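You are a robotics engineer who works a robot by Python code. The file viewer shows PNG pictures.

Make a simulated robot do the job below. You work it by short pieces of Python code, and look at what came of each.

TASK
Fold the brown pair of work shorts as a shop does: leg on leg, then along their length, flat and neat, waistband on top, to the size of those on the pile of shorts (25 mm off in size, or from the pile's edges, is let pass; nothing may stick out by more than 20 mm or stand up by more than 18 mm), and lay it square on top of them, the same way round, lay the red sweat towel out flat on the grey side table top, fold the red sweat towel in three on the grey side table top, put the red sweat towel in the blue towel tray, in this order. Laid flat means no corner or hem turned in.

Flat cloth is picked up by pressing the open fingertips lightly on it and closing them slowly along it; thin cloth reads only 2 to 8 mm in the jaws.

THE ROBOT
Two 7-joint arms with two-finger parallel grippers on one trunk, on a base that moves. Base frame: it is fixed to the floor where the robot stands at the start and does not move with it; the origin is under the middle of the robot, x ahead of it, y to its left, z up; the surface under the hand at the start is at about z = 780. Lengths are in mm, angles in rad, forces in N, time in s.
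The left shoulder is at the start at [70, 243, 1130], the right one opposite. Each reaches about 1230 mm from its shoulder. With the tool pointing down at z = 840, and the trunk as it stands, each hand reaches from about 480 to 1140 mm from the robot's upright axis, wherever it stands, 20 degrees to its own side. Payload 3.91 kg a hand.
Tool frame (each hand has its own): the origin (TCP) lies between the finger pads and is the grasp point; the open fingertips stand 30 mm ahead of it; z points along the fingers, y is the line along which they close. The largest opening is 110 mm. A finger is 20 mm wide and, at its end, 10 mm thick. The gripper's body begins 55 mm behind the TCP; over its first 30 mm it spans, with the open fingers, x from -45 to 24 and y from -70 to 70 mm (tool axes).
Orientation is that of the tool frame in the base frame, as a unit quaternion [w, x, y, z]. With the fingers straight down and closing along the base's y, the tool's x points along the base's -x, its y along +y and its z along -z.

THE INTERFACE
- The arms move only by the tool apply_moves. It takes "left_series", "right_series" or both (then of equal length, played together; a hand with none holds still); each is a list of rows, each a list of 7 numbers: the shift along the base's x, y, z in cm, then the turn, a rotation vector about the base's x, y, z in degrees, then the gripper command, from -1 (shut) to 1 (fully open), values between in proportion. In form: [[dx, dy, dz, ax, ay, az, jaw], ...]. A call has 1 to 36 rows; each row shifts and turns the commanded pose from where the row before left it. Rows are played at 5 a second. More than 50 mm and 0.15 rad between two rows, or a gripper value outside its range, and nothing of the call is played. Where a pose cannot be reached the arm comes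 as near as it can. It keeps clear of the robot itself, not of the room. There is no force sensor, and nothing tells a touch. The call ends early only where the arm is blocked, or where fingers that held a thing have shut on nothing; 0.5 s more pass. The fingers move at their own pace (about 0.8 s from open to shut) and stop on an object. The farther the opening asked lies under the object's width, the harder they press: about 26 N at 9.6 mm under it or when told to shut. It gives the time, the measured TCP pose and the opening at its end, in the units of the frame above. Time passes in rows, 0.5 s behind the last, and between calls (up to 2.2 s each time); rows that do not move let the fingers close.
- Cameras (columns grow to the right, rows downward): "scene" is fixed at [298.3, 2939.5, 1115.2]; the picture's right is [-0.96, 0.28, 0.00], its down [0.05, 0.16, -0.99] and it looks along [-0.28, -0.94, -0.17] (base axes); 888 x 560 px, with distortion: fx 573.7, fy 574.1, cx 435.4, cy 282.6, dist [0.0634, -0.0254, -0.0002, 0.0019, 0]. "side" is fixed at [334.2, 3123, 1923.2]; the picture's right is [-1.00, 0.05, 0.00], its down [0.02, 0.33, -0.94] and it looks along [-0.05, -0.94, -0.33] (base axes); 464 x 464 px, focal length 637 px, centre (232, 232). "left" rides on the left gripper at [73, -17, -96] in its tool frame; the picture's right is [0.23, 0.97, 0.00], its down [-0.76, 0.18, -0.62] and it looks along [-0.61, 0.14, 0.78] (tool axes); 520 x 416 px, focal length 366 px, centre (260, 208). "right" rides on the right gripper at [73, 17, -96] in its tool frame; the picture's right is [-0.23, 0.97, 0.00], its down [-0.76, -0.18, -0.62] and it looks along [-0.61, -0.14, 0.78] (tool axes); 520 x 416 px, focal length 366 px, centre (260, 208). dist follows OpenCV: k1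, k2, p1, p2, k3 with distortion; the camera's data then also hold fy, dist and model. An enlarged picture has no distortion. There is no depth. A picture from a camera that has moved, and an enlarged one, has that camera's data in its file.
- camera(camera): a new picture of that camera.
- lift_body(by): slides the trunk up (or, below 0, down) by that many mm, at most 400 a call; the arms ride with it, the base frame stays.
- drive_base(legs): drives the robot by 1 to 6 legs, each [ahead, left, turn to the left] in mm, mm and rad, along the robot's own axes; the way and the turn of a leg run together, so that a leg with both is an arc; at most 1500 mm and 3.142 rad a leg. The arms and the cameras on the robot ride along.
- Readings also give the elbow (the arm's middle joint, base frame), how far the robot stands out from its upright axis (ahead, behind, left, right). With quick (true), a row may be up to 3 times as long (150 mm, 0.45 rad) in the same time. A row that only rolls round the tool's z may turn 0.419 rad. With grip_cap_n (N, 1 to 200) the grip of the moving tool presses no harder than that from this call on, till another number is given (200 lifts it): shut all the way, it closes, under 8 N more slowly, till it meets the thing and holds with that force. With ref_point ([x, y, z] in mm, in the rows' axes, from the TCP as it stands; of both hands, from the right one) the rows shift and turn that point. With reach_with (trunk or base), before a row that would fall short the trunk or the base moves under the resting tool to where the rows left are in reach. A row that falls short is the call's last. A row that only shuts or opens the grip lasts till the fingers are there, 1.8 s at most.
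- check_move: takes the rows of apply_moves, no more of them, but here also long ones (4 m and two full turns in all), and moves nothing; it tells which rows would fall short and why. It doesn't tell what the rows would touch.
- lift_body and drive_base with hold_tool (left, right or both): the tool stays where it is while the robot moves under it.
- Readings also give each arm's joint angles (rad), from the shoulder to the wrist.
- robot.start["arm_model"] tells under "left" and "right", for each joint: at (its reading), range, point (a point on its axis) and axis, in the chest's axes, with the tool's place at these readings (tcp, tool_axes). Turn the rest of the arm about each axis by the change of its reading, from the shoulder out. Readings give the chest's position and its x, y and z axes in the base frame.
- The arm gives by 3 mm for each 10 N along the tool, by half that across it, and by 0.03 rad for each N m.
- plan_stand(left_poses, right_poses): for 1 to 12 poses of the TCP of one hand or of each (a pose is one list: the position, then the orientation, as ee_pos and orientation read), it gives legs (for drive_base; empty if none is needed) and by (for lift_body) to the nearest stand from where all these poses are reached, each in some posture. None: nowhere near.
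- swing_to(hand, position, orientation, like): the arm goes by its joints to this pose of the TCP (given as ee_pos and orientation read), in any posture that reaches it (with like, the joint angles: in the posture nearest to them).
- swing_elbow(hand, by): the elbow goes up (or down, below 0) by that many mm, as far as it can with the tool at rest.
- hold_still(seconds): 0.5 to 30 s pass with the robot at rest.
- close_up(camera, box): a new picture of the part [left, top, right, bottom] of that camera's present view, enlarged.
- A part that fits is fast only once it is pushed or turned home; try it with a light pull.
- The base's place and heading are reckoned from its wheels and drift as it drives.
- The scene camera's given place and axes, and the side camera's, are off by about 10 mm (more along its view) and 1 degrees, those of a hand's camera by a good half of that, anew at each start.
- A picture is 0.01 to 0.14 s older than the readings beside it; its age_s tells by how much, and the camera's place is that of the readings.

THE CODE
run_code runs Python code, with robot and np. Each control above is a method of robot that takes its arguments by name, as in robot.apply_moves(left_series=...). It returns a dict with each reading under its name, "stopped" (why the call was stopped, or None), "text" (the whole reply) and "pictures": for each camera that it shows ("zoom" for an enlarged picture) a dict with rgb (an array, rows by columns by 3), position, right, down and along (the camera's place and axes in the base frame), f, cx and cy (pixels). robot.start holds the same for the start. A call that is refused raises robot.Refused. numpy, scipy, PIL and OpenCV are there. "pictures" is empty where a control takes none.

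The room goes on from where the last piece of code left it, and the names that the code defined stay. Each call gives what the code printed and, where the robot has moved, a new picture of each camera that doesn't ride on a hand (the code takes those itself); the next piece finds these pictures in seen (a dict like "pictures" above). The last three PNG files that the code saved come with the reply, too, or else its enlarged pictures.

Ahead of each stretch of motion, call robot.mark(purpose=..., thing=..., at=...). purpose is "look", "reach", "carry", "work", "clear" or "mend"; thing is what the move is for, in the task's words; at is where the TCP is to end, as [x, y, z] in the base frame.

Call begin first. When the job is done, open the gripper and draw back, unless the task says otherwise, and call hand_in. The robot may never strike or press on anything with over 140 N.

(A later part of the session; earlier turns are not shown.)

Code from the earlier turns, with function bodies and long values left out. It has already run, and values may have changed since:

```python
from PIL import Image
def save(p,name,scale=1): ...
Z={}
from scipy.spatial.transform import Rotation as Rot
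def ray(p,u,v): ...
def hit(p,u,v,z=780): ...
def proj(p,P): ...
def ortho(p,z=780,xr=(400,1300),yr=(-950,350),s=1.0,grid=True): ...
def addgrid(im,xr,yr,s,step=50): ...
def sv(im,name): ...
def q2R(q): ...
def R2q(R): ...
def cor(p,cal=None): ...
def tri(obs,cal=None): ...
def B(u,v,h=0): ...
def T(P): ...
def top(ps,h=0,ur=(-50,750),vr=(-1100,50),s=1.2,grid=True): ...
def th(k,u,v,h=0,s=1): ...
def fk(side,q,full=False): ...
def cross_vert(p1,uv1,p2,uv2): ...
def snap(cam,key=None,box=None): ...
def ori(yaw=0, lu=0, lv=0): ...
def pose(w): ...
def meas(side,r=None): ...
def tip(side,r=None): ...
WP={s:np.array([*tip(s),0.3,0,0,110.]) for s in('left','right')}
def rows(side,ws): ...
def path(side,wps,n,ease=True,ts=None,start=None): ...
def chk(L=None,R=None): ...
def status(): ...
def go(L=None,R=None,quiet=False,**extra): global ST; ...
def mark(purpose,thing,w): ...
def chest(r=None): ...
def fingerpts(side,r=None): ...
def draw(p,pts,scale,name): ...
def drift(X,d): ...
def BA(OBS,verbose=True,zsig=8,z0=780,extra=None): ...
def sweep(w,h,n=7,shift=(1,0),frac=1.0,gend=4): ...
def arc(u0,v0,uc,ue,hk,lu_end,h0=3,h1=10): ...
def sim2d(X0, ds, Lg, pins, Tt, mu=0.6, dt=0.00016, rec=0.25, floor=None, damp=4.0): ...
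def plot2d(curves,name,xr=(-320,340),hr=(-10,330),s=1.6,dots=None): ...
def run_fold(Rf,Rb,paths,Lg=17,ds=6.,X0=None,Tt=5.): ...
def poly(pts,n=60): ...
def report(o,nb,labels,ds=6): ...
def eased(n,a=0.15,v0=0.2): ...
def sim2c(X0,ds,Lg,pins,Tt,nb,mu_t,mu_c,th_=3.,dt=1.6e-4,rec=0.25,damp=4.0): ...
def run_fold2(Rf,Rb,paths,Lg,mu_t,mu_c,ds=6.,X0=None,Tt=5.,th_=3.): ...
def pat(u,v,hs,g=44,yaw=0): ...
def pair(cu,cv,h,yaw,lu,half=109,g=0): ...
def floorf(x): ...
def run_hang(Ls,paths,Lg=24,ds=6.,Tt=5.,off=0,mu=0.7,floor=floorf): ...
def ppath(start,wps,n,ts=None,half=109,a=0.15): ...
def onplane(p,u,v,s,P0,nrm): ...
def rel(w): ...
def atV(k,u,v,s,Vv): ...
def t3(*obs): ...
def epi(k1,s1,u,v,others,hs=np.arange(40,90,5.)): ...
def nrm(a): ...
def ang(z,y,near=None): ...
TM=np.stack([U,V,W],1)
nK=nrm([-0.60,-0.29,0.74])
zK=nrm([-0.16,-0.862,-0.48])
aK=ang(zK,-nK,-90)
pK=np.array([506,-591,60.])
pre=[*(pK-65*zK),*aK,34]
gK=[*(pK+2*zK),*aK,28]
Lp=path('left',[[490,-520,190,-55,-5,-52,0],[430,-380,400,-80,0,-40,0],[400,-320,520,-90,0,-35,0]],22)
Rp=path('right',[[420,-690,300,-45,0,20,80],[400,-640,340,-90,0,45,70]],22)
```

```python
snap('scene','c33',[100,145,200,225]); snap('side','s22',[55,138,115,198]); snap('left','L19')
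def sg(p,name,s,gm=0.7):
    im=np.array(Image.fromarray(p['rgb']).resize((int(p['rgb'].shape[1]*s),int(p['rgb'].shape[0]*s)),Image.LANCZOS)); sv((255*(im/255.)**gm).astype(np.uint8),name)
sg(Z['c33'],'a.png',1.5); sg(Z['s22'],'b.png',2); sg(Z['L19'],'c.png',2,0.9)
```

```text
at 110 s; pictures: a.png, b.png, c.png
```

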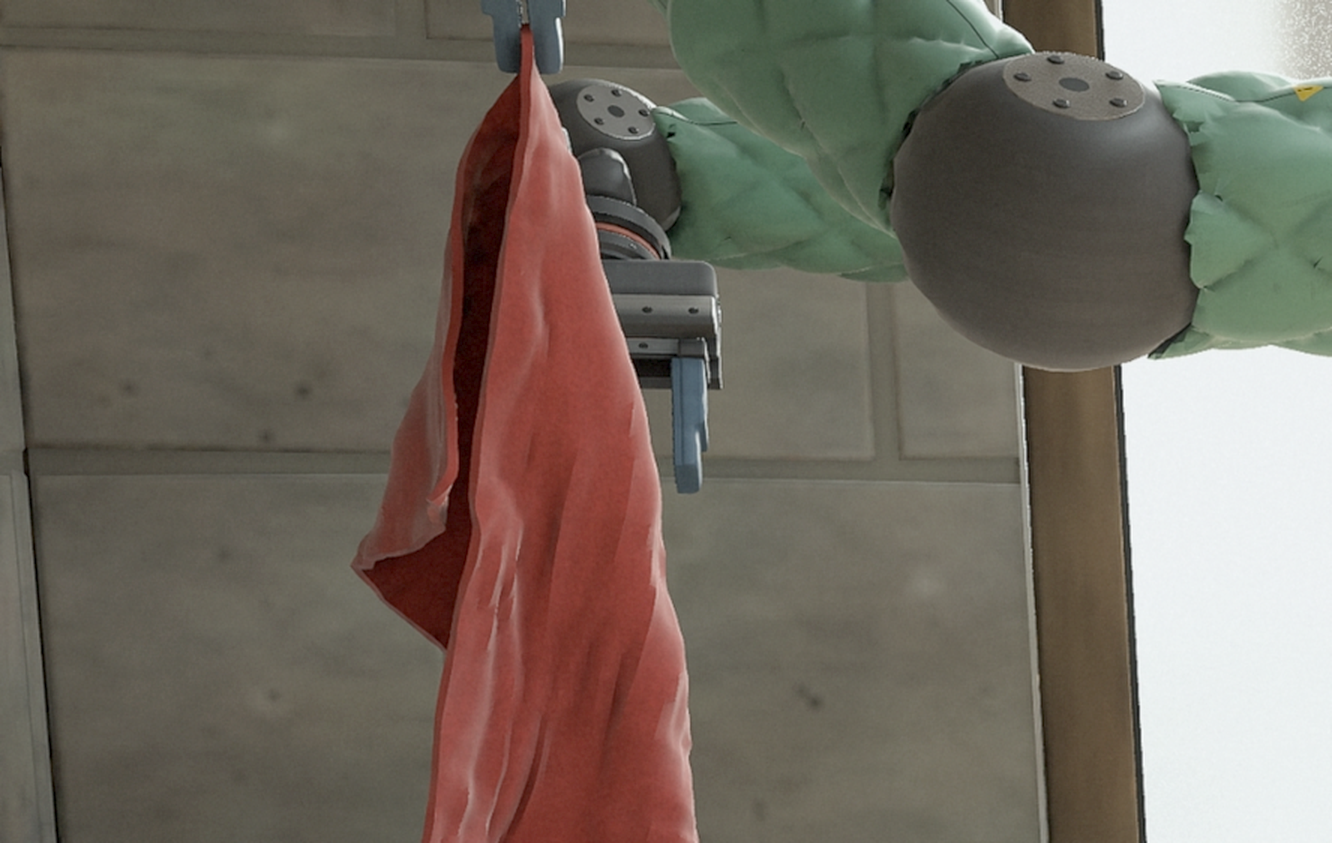

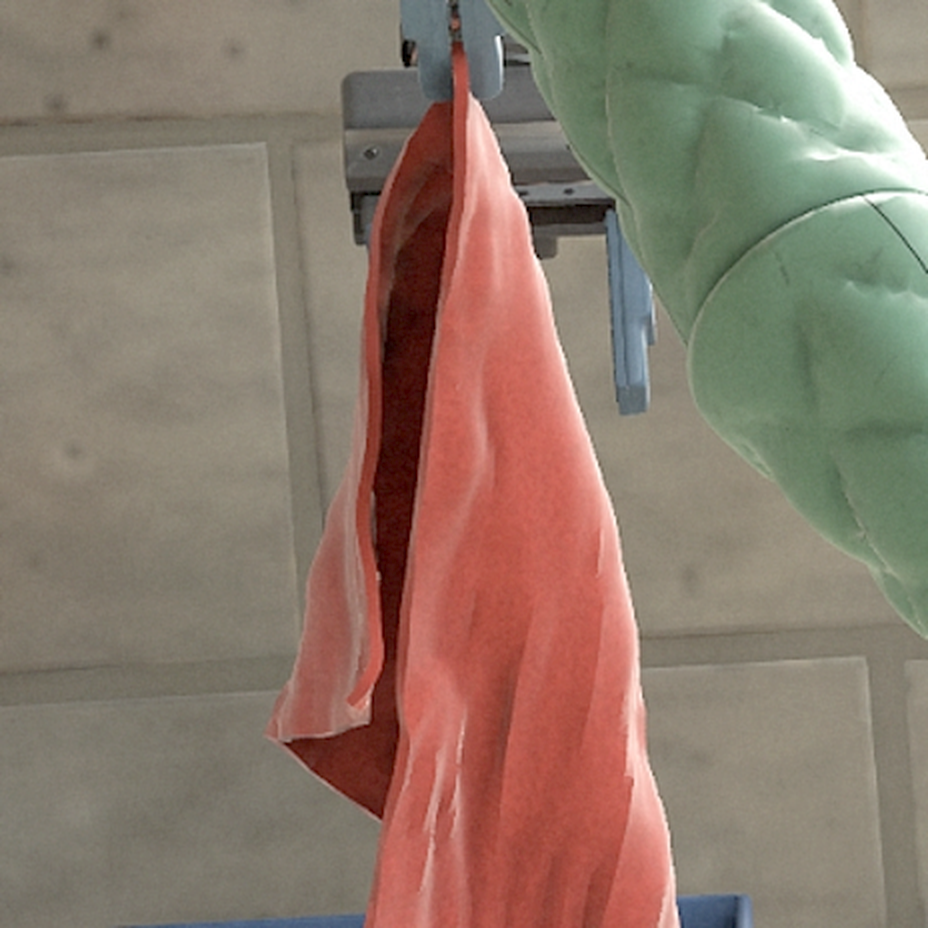

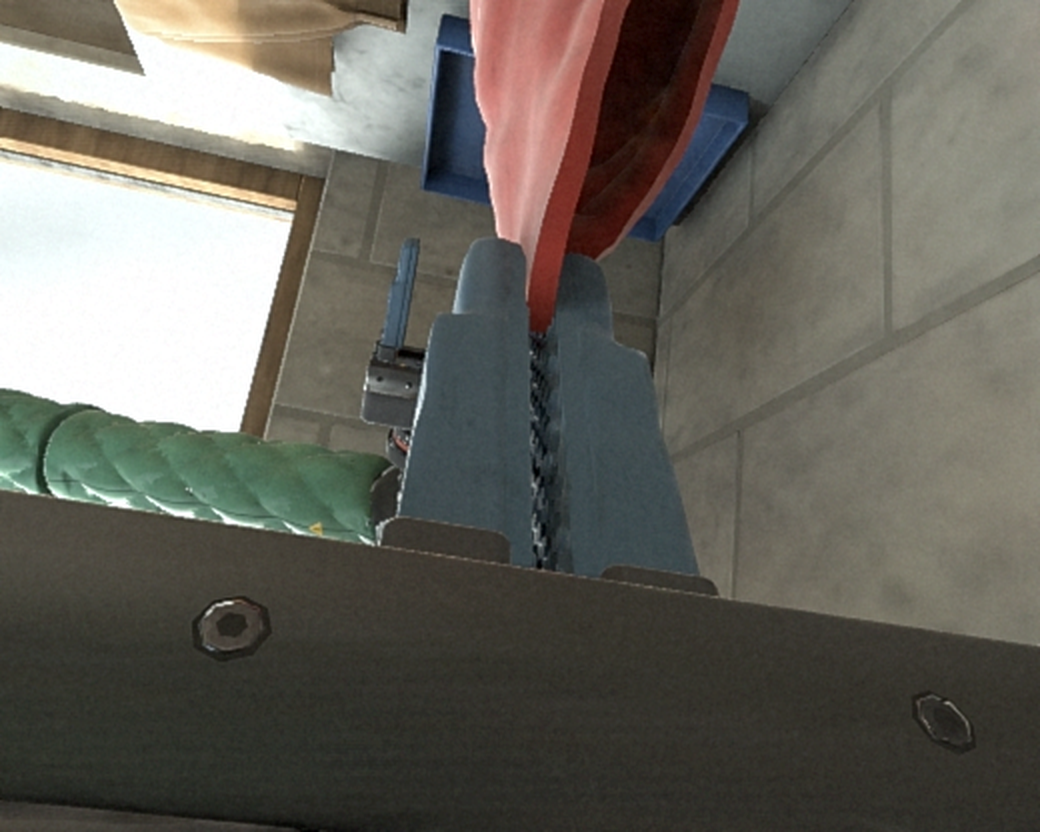

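```python
print('C2',t3(('c32',1.5,449,604),('s21',2,288,571)),'C3',t3(('c32',1.5,595,683),('s21',2,473,638)),'C1',t3(('c33',1.5,432,500),('s22',2,352,705)))
Lp=path('left',[[450,-310,520,-45,25,-25,0],[500,-300,520,0,35,0,0]],17)
Rp=path('right',[[300,-480,270,-45,35,25,60],[320,-280,200,0,60,0,60]],17)
if chk(Lp,Rp):
    mark('reach','red sweat towel',Rp[-1]); go(Lp,Rp)
    snap('right','R20'); snap('scene','c34',[60,135,260,275]); snap('side','s23',[25,130,175,280])
    sg(Z['R20'],'a.png',2,0.9); sg(Z['c34'],'b.png',1.5); sg(Z['s23'],'c.png',2)
```

```text
C2 [ 478.8 -264.9  129.8] C3 [ 348.9 -294.7   50. ] C1 [ 446.2 -260.   330. ]
left_series 17 max step mm 6.2 deg 7.1
right_series 17 max step mm 31.5 deg 9.5
every row is in reach
Traceback (most recent call last):
  File "code59", line 6, in <module>
    mark('reach','red sweat towel',Rp[-1]); go(Lp,Rp)
                                            ~~^^^^^^^
  File "code12", line 48, in go
    ST=robot.apply_moves(**kw,**extra)
Refused: row 5 steps farther than a row can; nothing moved
at 112 s; pictures: scene, side
```

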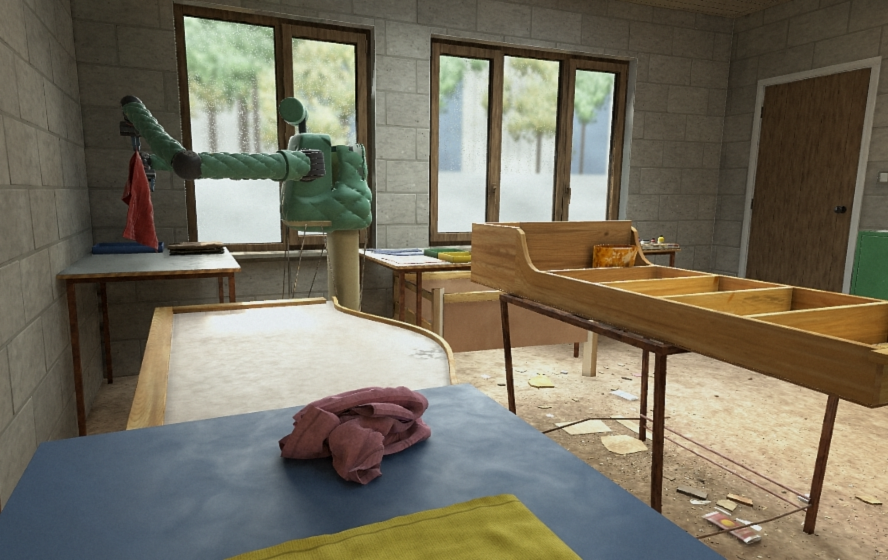

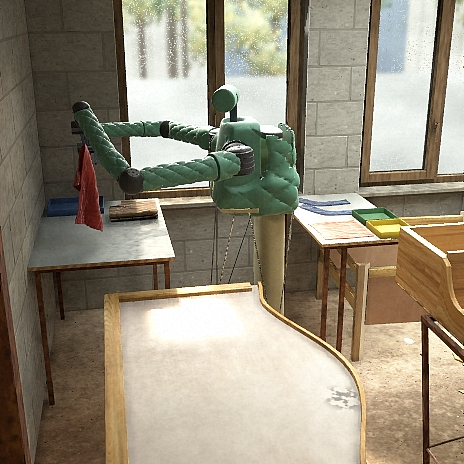

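```python
aL=ang([np.sin(.61)*np.cos(.35),np.sin(.61)*np.sin(.35),-np.cos(.61)],[-np.sin(.35),np.cos(.35),0],0)
aR=ang([0.84,-0.225,-0.5],[0.26,0.97,0],0); print(np.round(aL),np.round(aR))
Lp=path('left',[[445,-350,520,-40,28,-20,0],[490,-380,520,*aL,0]],24)
Rp=path('right',[[285,-520,275,-50,35,20,60],[310,-300,190,*aR,60]],24)
if chk(Lp,Rp):
    mark('reach','red sweat towel',Rp[-1]); go(Lp,Rp)
    snap('right','R20'); snap('scene','c34',[60,135,260,275]); snap('side','s23',[25,130,175,280])
    sg(Z['R20'],'a.png',2,0.9); sg(Z['c34'],'b.png',1.5); sg(Z['s23'],'c.png',2)
```

```text
[24. 33. 13.] [-28.  57. -24.]
left_series 24 max step mm 5.3 deg 6.4
right_series 24 max step mm 23.8 deg 6.8
every row is in reach
left tip [ 489.1 -378.4  519.3] err [-0.9  1.6 -0.7] rot [ 0.2 -0.  -0.2] gap 2.7 elbow [200.  37. 572.] q [1.745, 0.098, -1.347, 1.386, 1.059, -1.841, 1.492]
right tip [ 310.4 -299.6  188.5] err [ 0.5  0.4 -1.5] rot [0.1 0.1 0.1] gap 59.2 elbow [ 150. -719.  471.] q [1.604, 0.552, -1.981, 2.239, -2.745, 1.747, -1.079]
t 117.7 stopped None chest z 1249.9
at 120 s; pictures: scene, side, a.png, b.png, c.png
```

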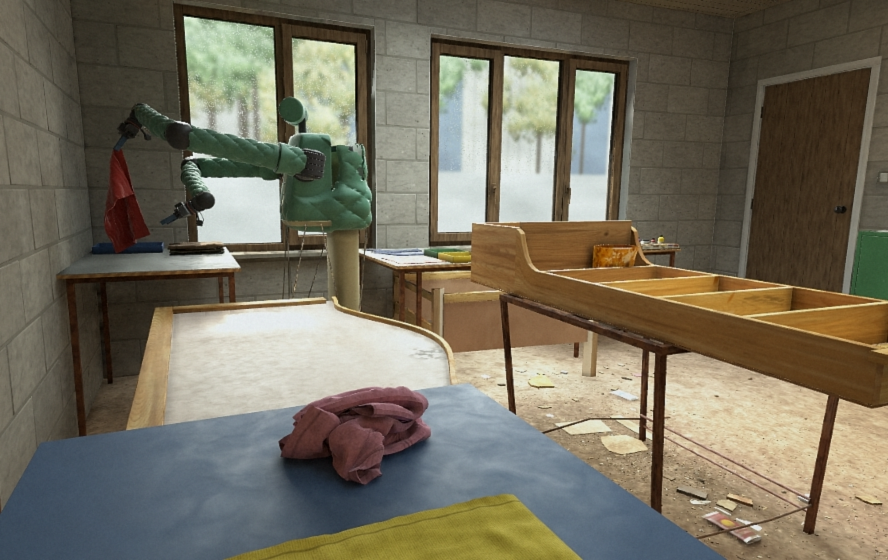

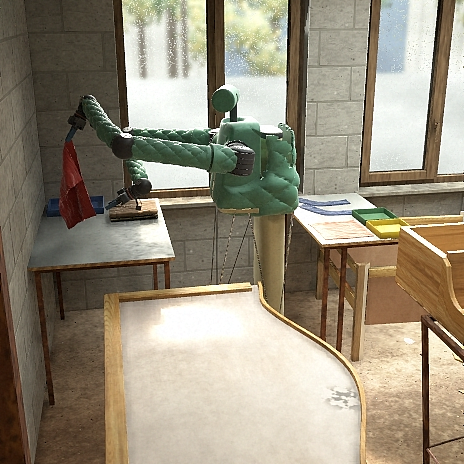

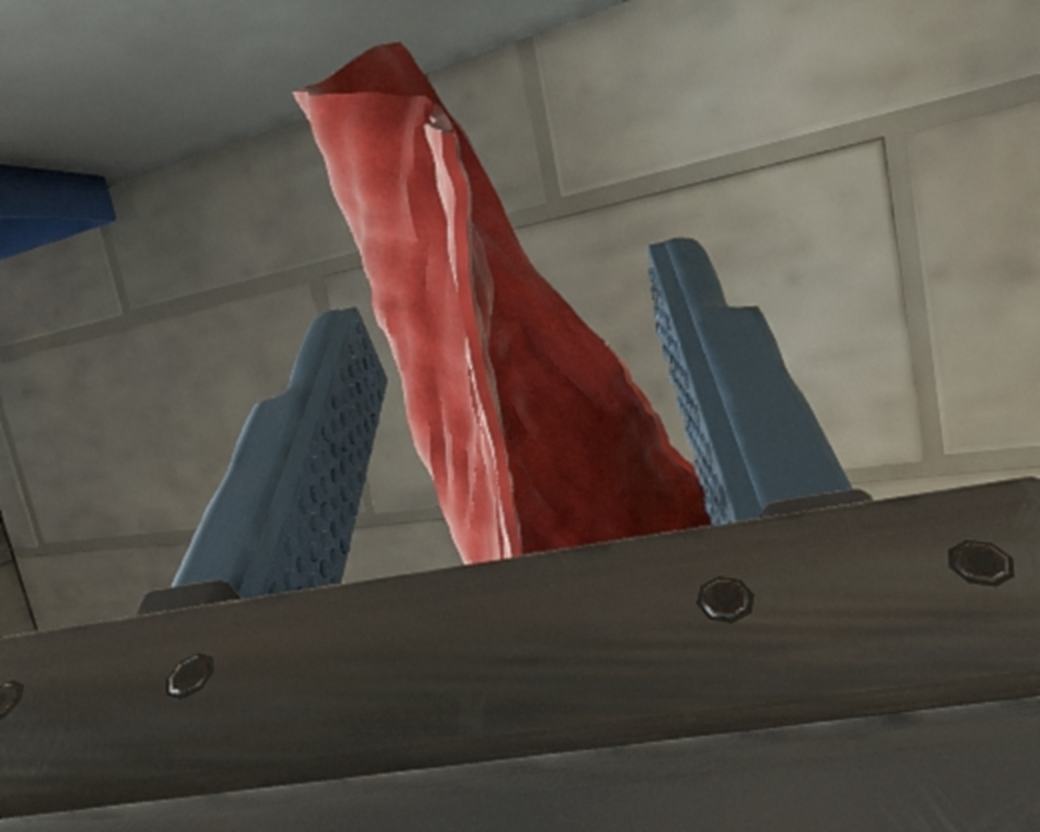

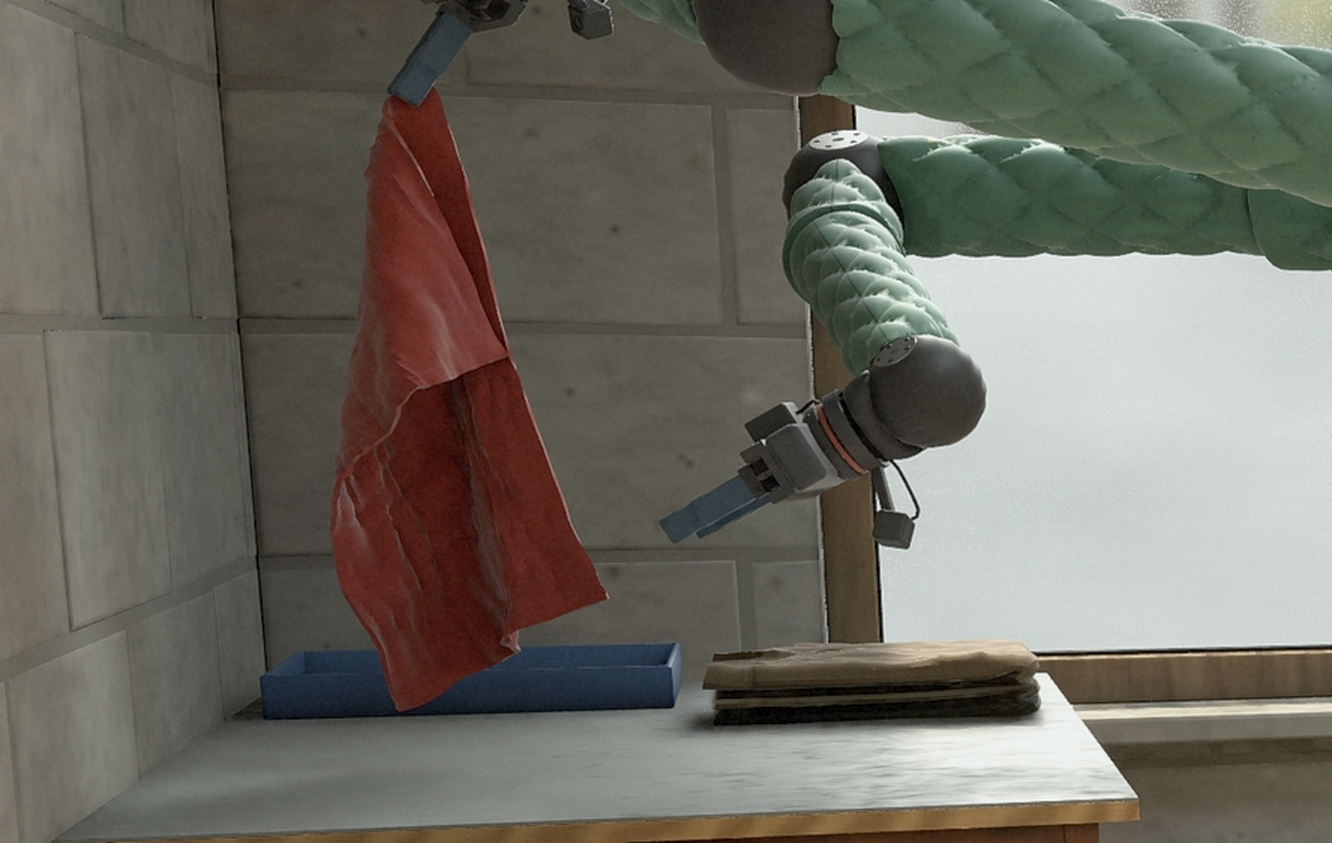

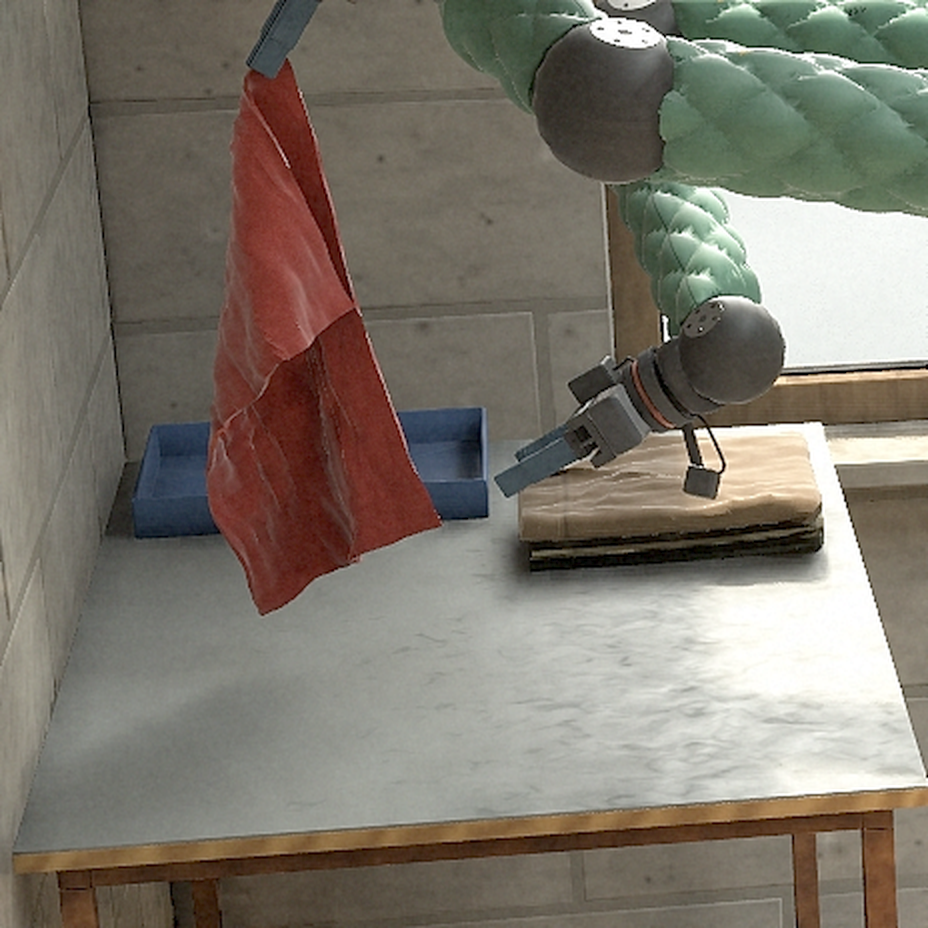

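```python
snap('right','R21',[120,0,330,168]); snap('scene','c35',[115,205,205,262]); snap('side','s24',[62,185,122,245]); snap('right','R21f')
sg(Z['R21'],'a.png',2,0.9); sg(Z['c35'],'b.png',1.5); sg(Z['s24'],'c.png',2)
print(np.abs(Z['R21f']['rgb'].astype(float)-Z['R20']['rgb']).mean())
```

```text
8.299060034516765
at 120 s; pictures: a.png, b.png, c.png
```

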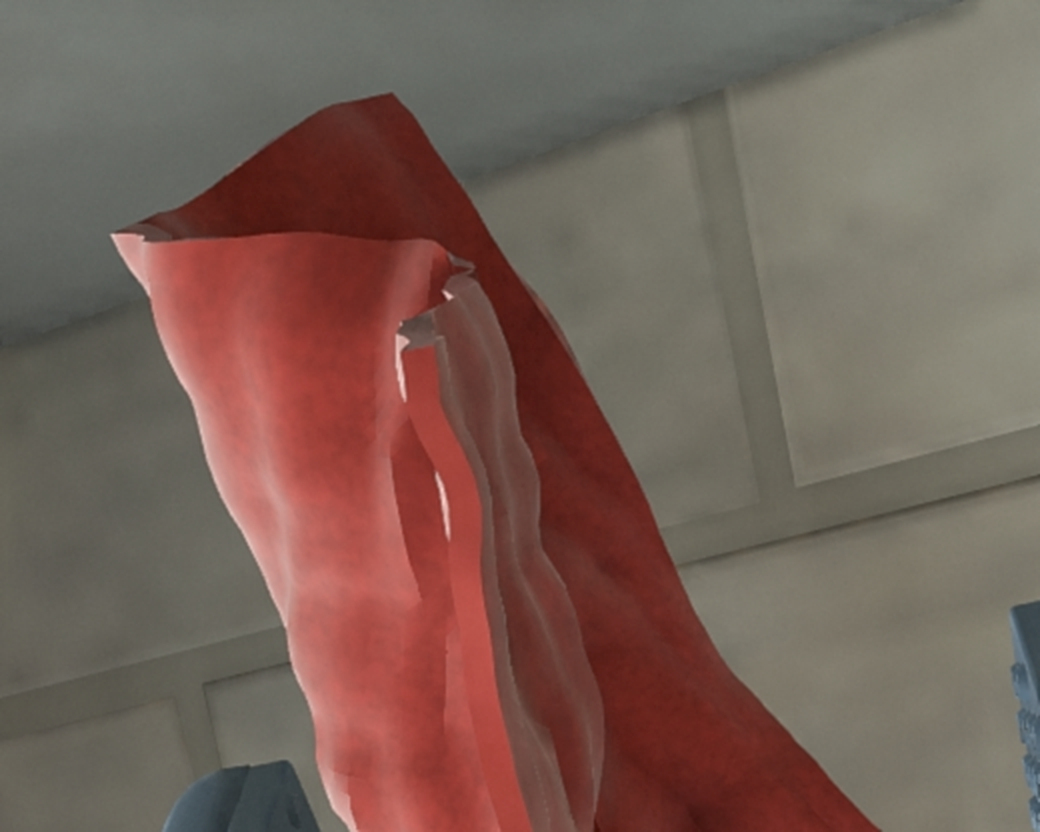

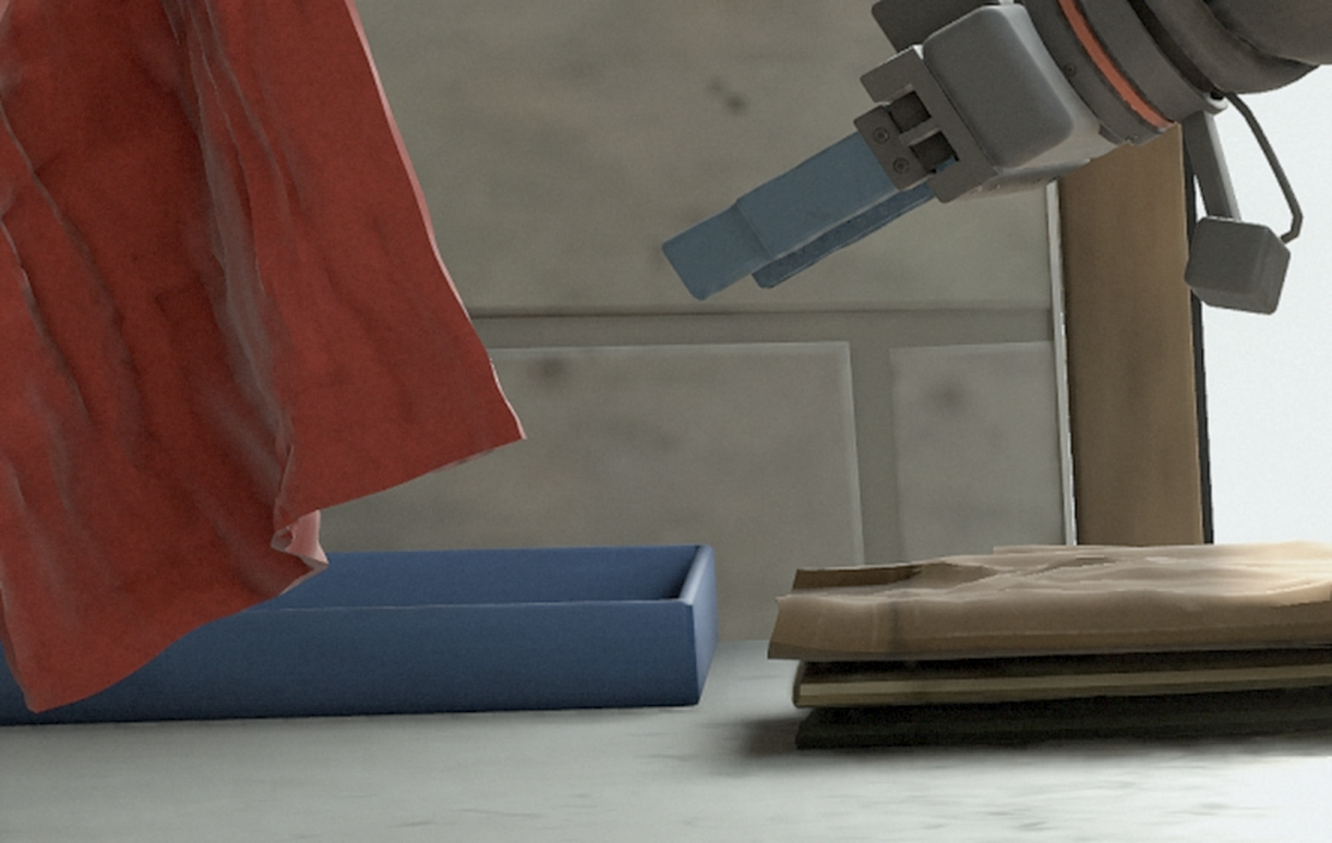

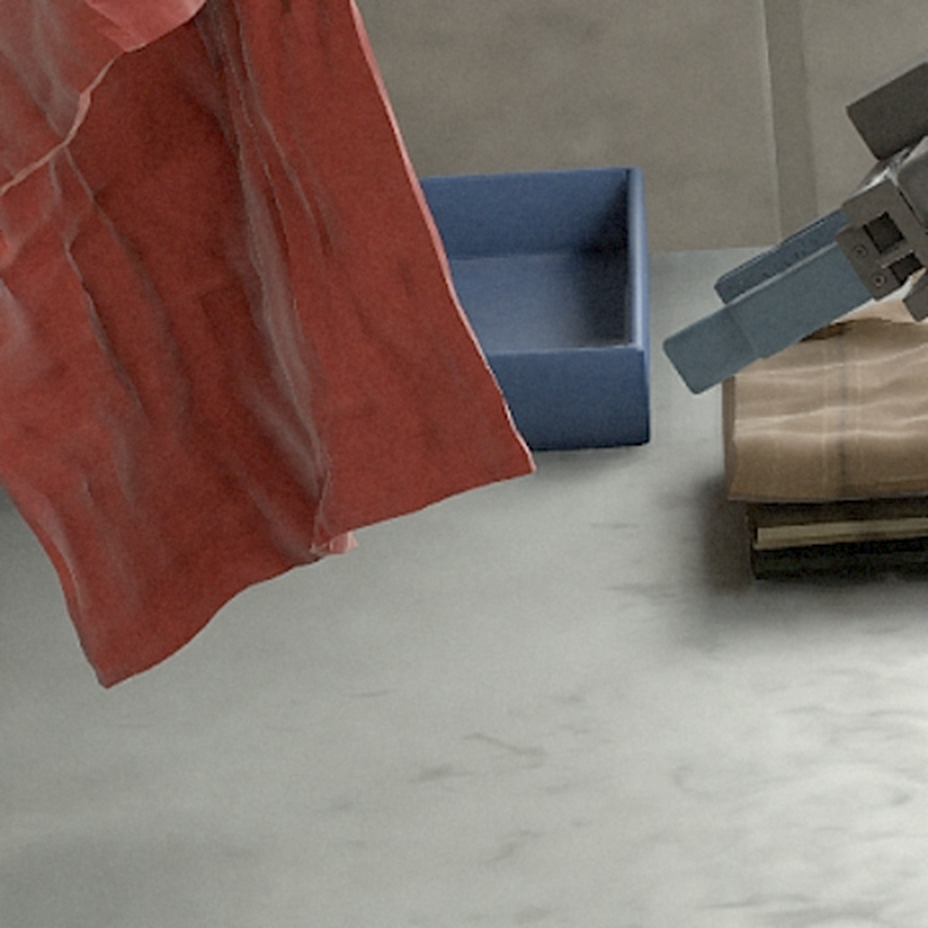

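```python
C2=t3(('R21',2,420,345),('c35',1.5,525,437),('s24',2,535,470)); print('C2',C2)
kb=t3(('R21',2,465,278),('c35',1.5,277,532),('s24',2,315,545)); print('short edge pt',kb)
print('C3',t3(('R21',2,392,95),('c35',1.5,33,712),('s24',2,105,686)),'bend',t3(('R21',2,113,235),('c35',1.5,327,563),('s24',2,355,545)))
for u,v in((493,365),(430,240),(370,60)):
    for Vv in(-330,-340,-350,-360):
        X=atV('c35',u,v,1.5,Vv); print(X,(proj(cor(Z['R21']),B(*X))[0]*2).round(),end=' | ')
    print()
```

```text
C2 [ 370.4 -343.8  132.3]
short edge pt [ 446.1 -371.8  102.3]
C3 [ 523.2 -415.6   41.6] bend [ 435.4 -427.5   84.1]
[ 377.4 -330.   156.9] [591. 533.] | [ 377.9 -340.   156.3] [520. 547.] | [ 378.4 -350.   155.7] [451. 561.] | [ 378.9 -360.   155. ] [385. 574.] | 
[ 393.  -330.   197.1] [703. 845.] | [ 393.6 -340.   196.6] [636. 853.] | [ 394.2 -350.   196.1] [571. 862.] | [ 394.7 -360.   195.6] [508. 870.] | 
[ 406.6 -330.   254.3] [ 816. 1226.] | [ 407.2 -340.   254. ] [ 753. 1229.] | [ 407.8 -350.   253.6] [ 691. 1232.] | [ 408.4 -360.   253.3] [ 632. 1235.] |
at 120 s; pictures: none, as the robot has not moved
```

```python
zC=nrm([0.885,-0.335,-0.32]); aC=ang(zC,[0.355,0.934,0],0); pC=np.array([399,-354,137.]); print(np.round(aC))
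Rp=np.vstack([path('right',[[*(pC-55*zC),*aC,52],[*pC,*aC,40]],8),[[*pC,*aC,24],[*pC,*aC,10],[*pC,*aC,0],[*pC,*aC,0]]])
if chk(R=Rp):
    mark('reach','red sweat towel',Rp[-1]); go(R=Rp)
    snap('right','R22'); snap('scene','c36',[115,205,205,262]); snap('scene','c37',[100,128,150,160])
    sg(Z['R22'],'a.png',2,0.9); sg(Z['c36'],'b.png',1.2); sg(Z['c37'],'c.png',1.2)
```

```text
[-50.  62. -46.]
right_series 12 max step mm 23.7 deg 3.9
every row is in reach
left tip [ 489.2 -378.8  519.2] err [-0.8  1.1 -0.8] rot [ 0.2 -0.  -0.3] gap 2.7 elbow [200.  37. 573.] q [1.745, 0.098, -1.347, 1.388, 1.058, -1.841, 1.494]
right tip [ 398.9 -354.2  136. ] err [-0.1 -0.2 -0.9] rot [ 0.1  0.2 -0.1] gap 2.7 elbow [ 166. -684.  506.] q [1.689, 0.469, -2.257, 2.032, -2.866, 1.684, -0.867]
t 122.9 stopped None chest z 1251.5
at 123 s; pictures: scene, side, a.png, b.png, c.png
```

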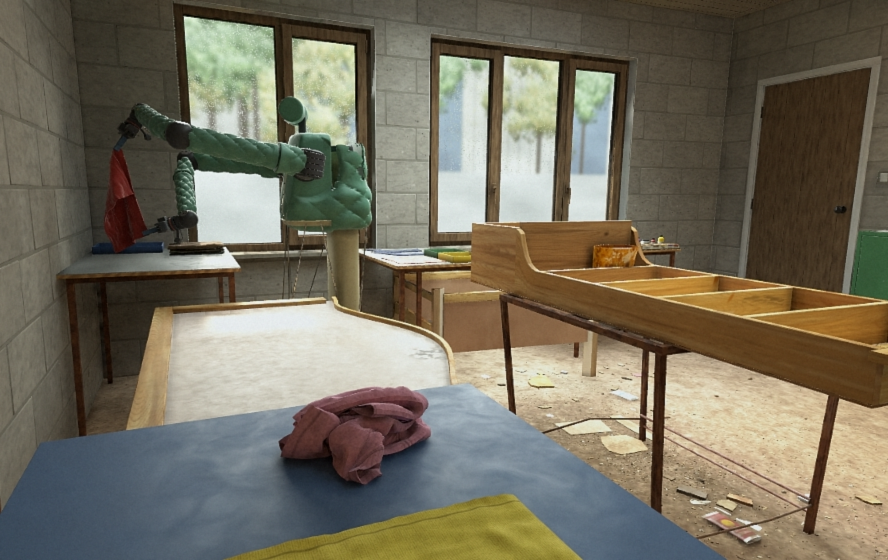

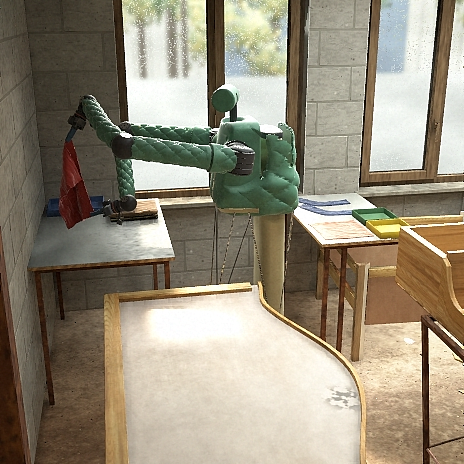

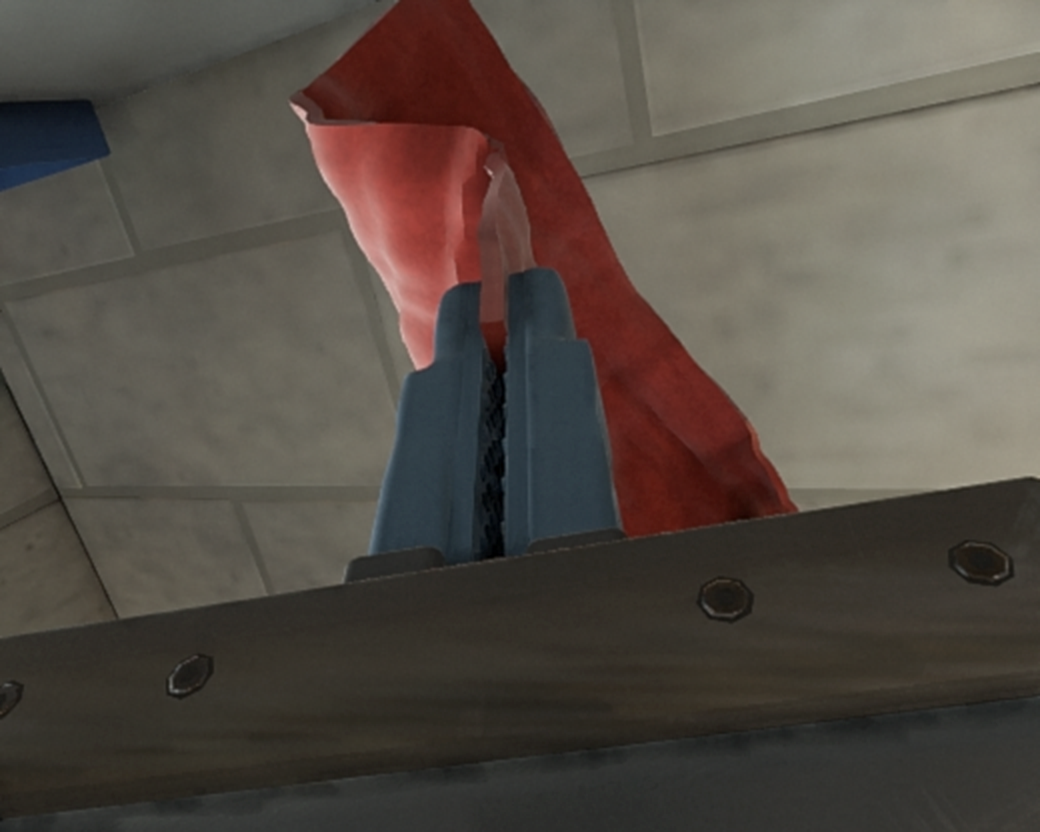

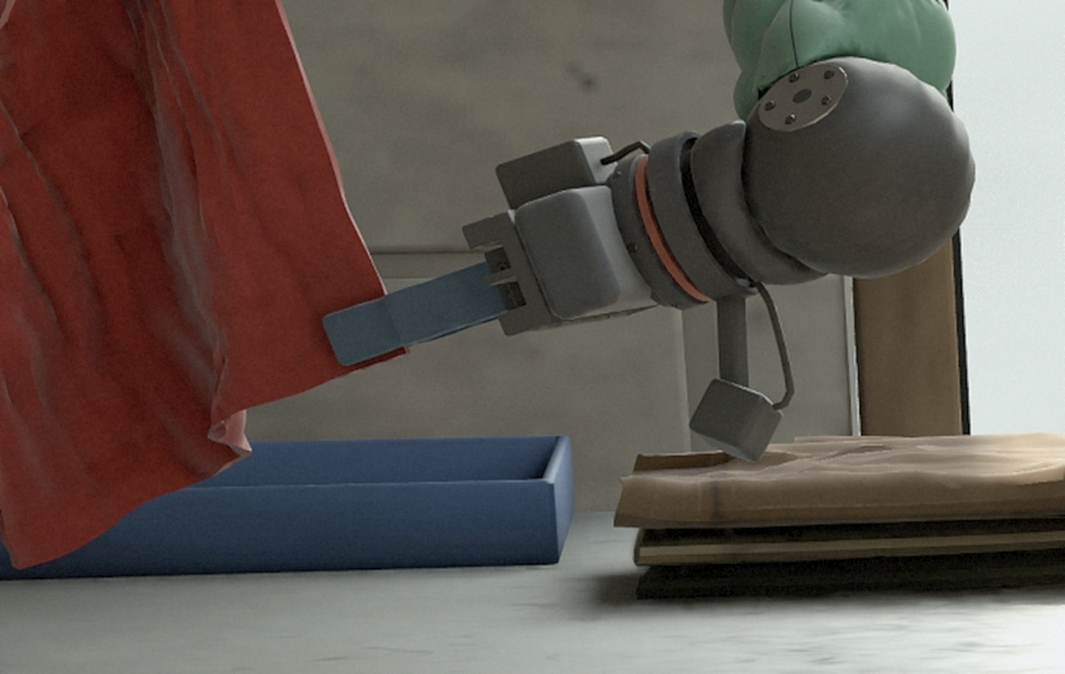

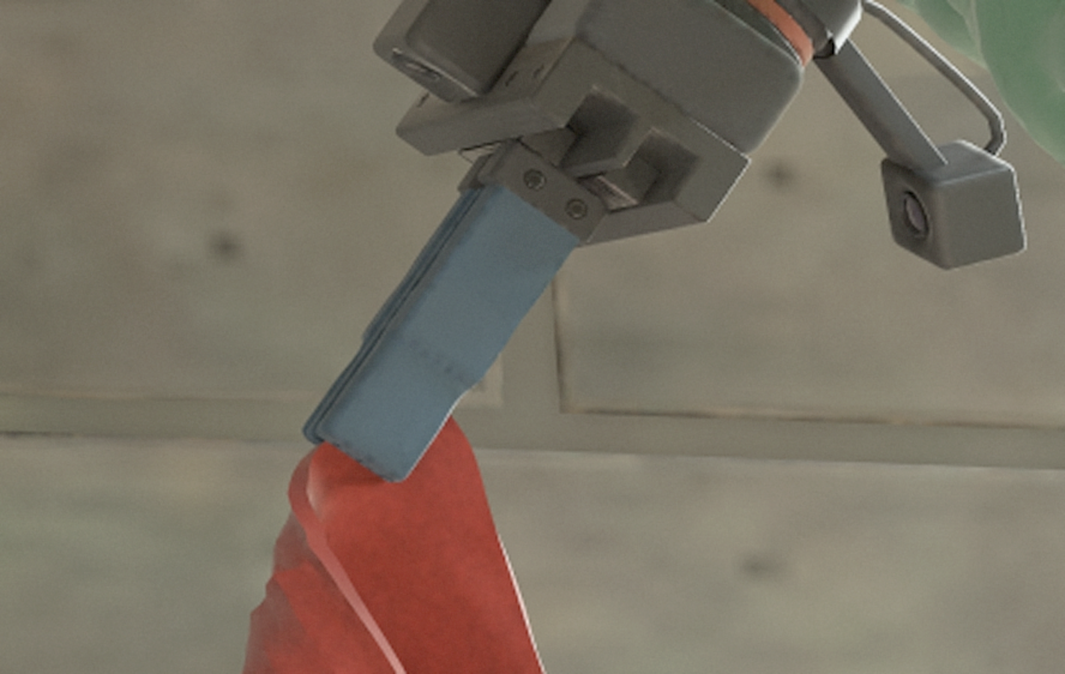

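```python
from scipy.spatial.transform import Slerp
def eul(R,near=0):
    M=TM.T@R.as_matrix(); return ang(M[:,2],M[:,1],near)
def sl(a0,a1,s): 
    S=Slerp([0,1],Rot.concatenate([ori(*a0),ori(*a1)])); return np.array([eul(S(float(np.clip(x,0,1))),a1[0]) for x in s])
s=eased(20,0.2); L0_=WP['left'].copy(); R0_=WP['right'].copy()
Lend=np.array([520,-440,330.]); Lpos=np.c_[L0_[0]+(Lend[0]-L0_[0])*s,L0_[1]+(Lend[1]-L0_[1])*s,L0_[2]+(Lend[2]-L0_[2])*s**1.6]
d0=R0_[:3]-L0_[:3]; r0=np.linalg.norm(d0); d1=np.array([-1,0,0.]); om=np.arccos(nrm(d0)@d1)
D=np.array([(np.sin((1-x)*om)*nrm(d0)+np.sin(x*om)*d1)/np.sin(om)*np.interp(x,[0,0.2,1],[r0,378,372]) for x in s])
Lp=np.c_[Lpos,sl(L0_[3:6],[0,-22,0],s),np.zeros(len(s))]; Rp=np.c_[Lpos+D,sl(R0_[3:6],[0,0,0],s),np.zeros(len(s))]
print(r0,Rp[::3,:3].round())
if chk(Lp,Rp):
    mark('work','red sweat towel',Rp[-1]); go(Lp,Rp)
    snap('scene','c38',[70,150,270,276]); snap('side','s25',[35,135,175,275]); snap('right','R23'); snap('left','L23')
    sg(Z['c38'],'a.png',1.5); sg(Z['s25'],'b.png',2); sv(np.hstack([Z['L23']['rgb'],Z['R23']['rgb']]),'c.png')
```

```text
394.5199614721668 [[ 390. -355.  141.]
 [ 332. -366.  166.]
 [ 265. -380.  194.]
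 [ 210. -394.  225.]
 [ 171. -410.  261.]
 [ 150. -425.  298.]
 [ 147. -438.  326.]]
left_series 20 max step mm 17.1 deg 3.4
right_series 20 max step mm 26.4 deg 4.2
every row is in reach
left tip [ 518.6 -438.3  329.7] err [-1.4  1.6 -0.3] rot [ 0.3 -0.  -0.2] gap 2.7 elbow [ 186. -141.  480.] q [1.569, -0.237, -1.241, 0.492, 1.536, -2.0, 0.777]
right tip [ 148.2 -439.3  328.8] err [ 0.1  0.8 -1.2] rot [-0.2 -0.2 -0.2] gap 2.7 elbow [ -41. -897.  628.] q [2.122, 0.983, -1.984, 2.347, -1.333, 1.41, -1.85]
t 128.1 stopped None chest z 1249.2
at 130 s; pictures: scene, side, a.png, b.png, c.png
```

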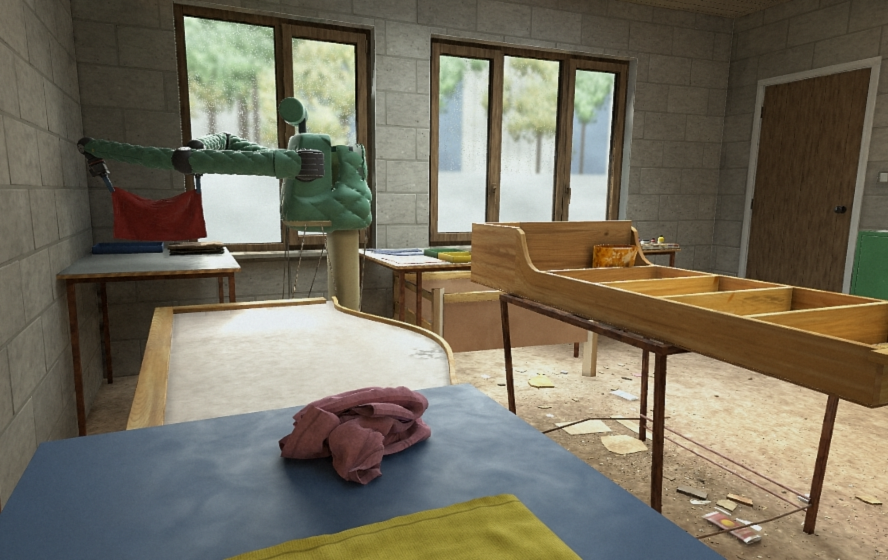

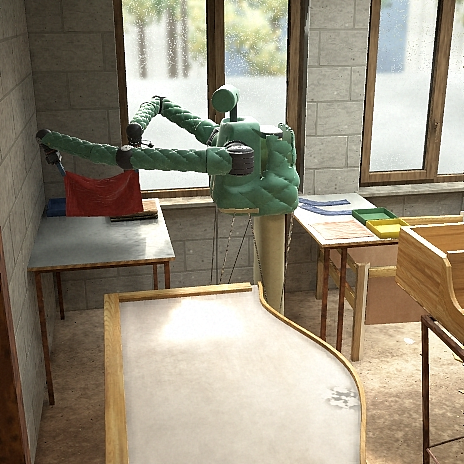

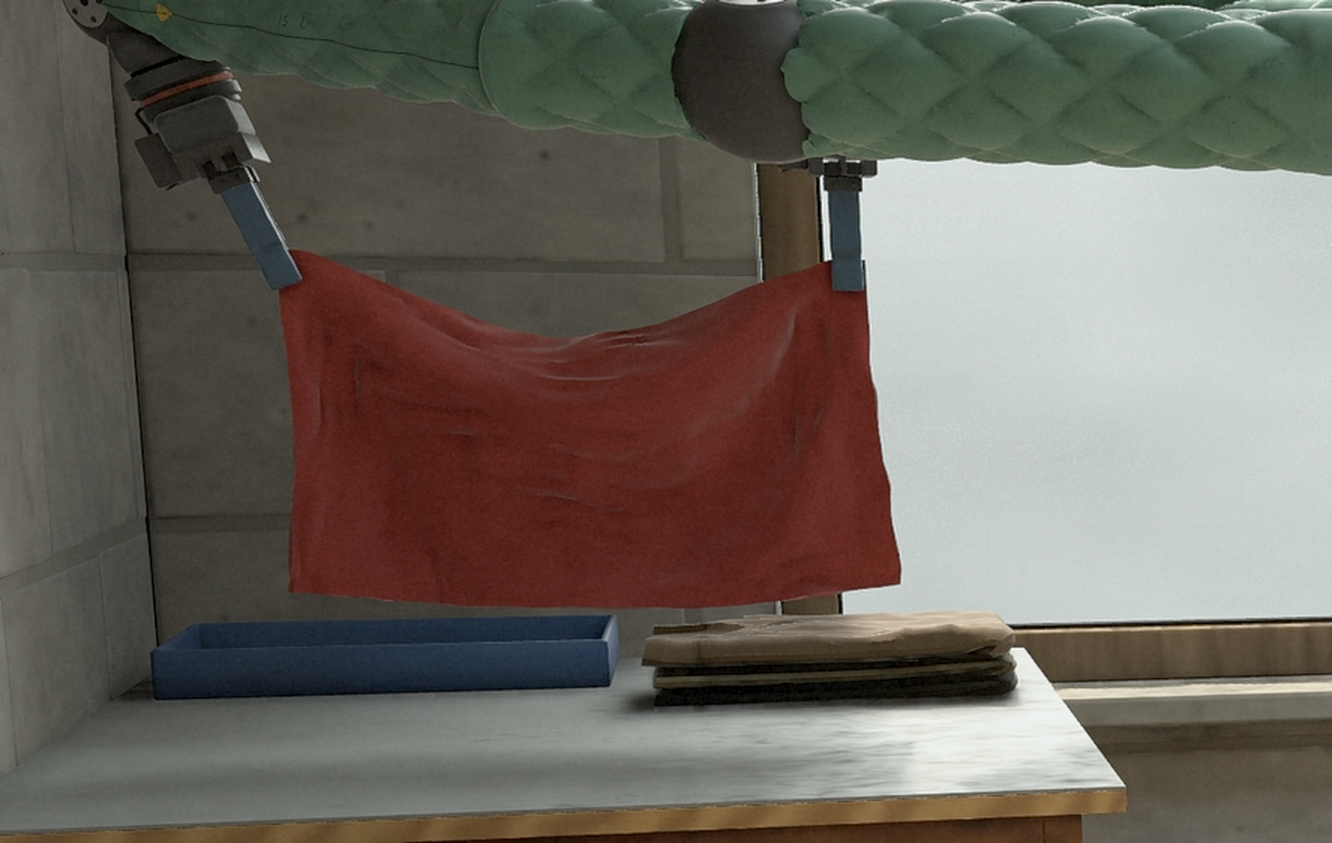

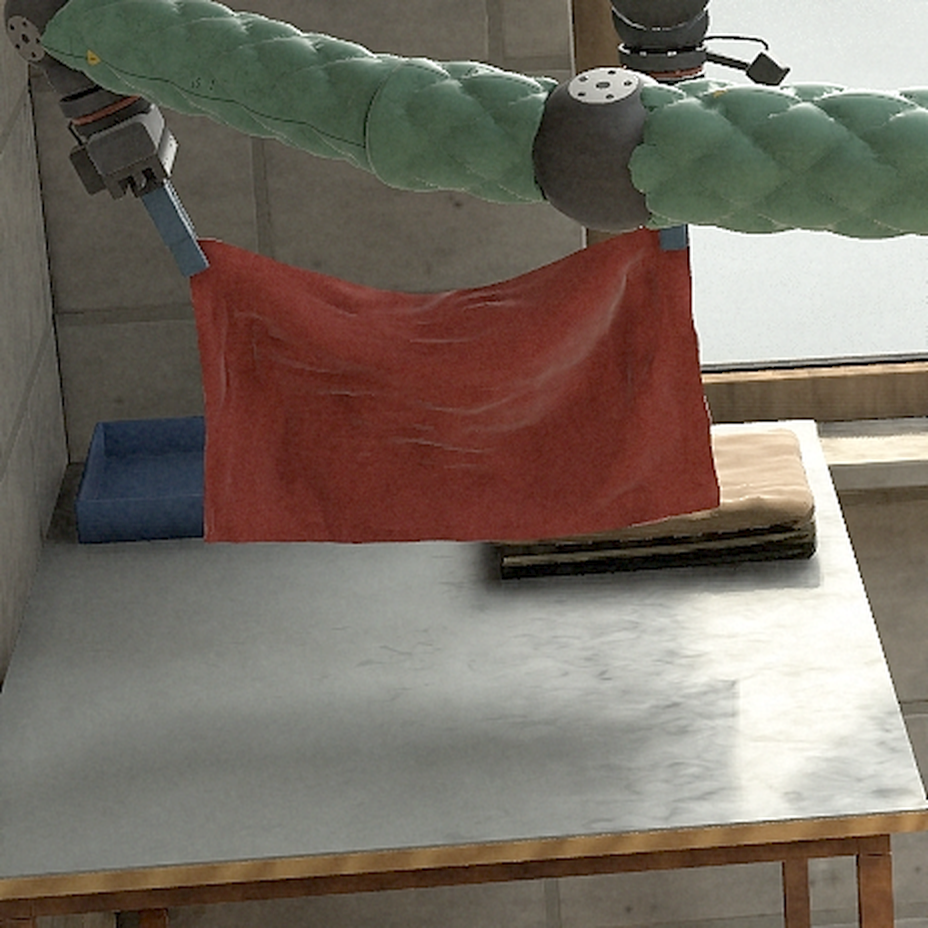

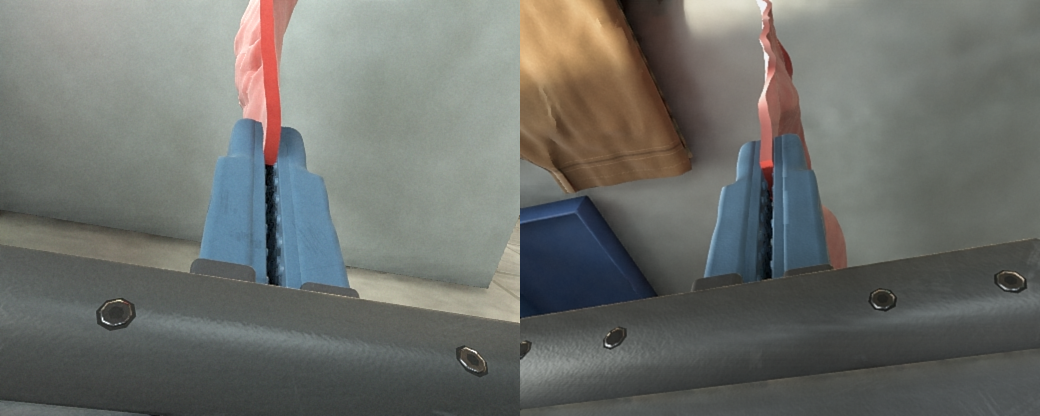

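```python
ts=[0,105,135,190,370,430]
Lp=path('left',[[500,-458,228,0,-17,0,0],[497,-452,199,0,-17,0,0],[497,-400,185,0,-17,-4,0],[497,-272,56,0,-17,-34,0],[497,-225,15,0,-17,-42,0]],24,ts=ts)
Rp=path('right',[[118,-458,228,0,0,0,0],[112,-452,199,0,0,0,0],[112,-400,185,0,0,-4,0],[112,-272,55,0,0,-34,0],[112,-225,13,0,0,-42,0]],24,ts=ts)
def rel2(w):
    o=[]
    for dv,dh,k,g in((-2,2,1,14),(-3,5,1,22),(2,11,1,24),(12,23,.95,24),(24,40,.85,28),(32,64,.65,36),(36,92,.45,44),(38,115,.25,50),(38,128,.1,50)):
        o.append([w[0],w[1]+dv,w[2]+dh,w[3],w[4]*k,w[5]*k,g])
    return np.array(o,float)
if chk(np.vstack([Lp,rel2(Lp[-1])]),np.vstack([Rp,rel2(Rp[-1])])):
    mark('work','red sweat towel',Rp[-1]); go(Lp,Rp)
    snap('side','s26',[55,190,175,290]); snap('right','R24'); snap('left','L24'); snap('scene','c39',[95,225,245,290])
    sg(Z['c39'],'a.png',1.5); sg(Z['s26'],'b.png',2); sv(np.hstack([Z['L24']['rgb'],Z['R24']['rgb']]),'c.png')
```

```text
left_series 33 max step mm 30.0 deg 9.1
right_series 33 max step mm 29.7 deg 8.4
every row is in reach
left tip [ 496.3 -224.8   14.6] err [-0.8  0.2 -0.3] rot [ 0.1 -0.1 -0.1] gap 2.7 elbow [117. 166. 204.] q [1.004, 0.333, -1.038, 1.072, 1.721, -1.452, 0.421]
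right tip [ 112.6 -225.8   11.9] err [ 0.5 -0.8 -1.1] rot [-0.1 -0.1 -0. ] gap 2.7 elbow [ 212. -466.  480.] q [1.635, 0.056, -2.227, 1.948, -1.538, 1.644, -1.264]
t 135.9 stopped None chest z 1248.6
at 136 s; pictures: scene, side, a.png, b.png, c.png
```

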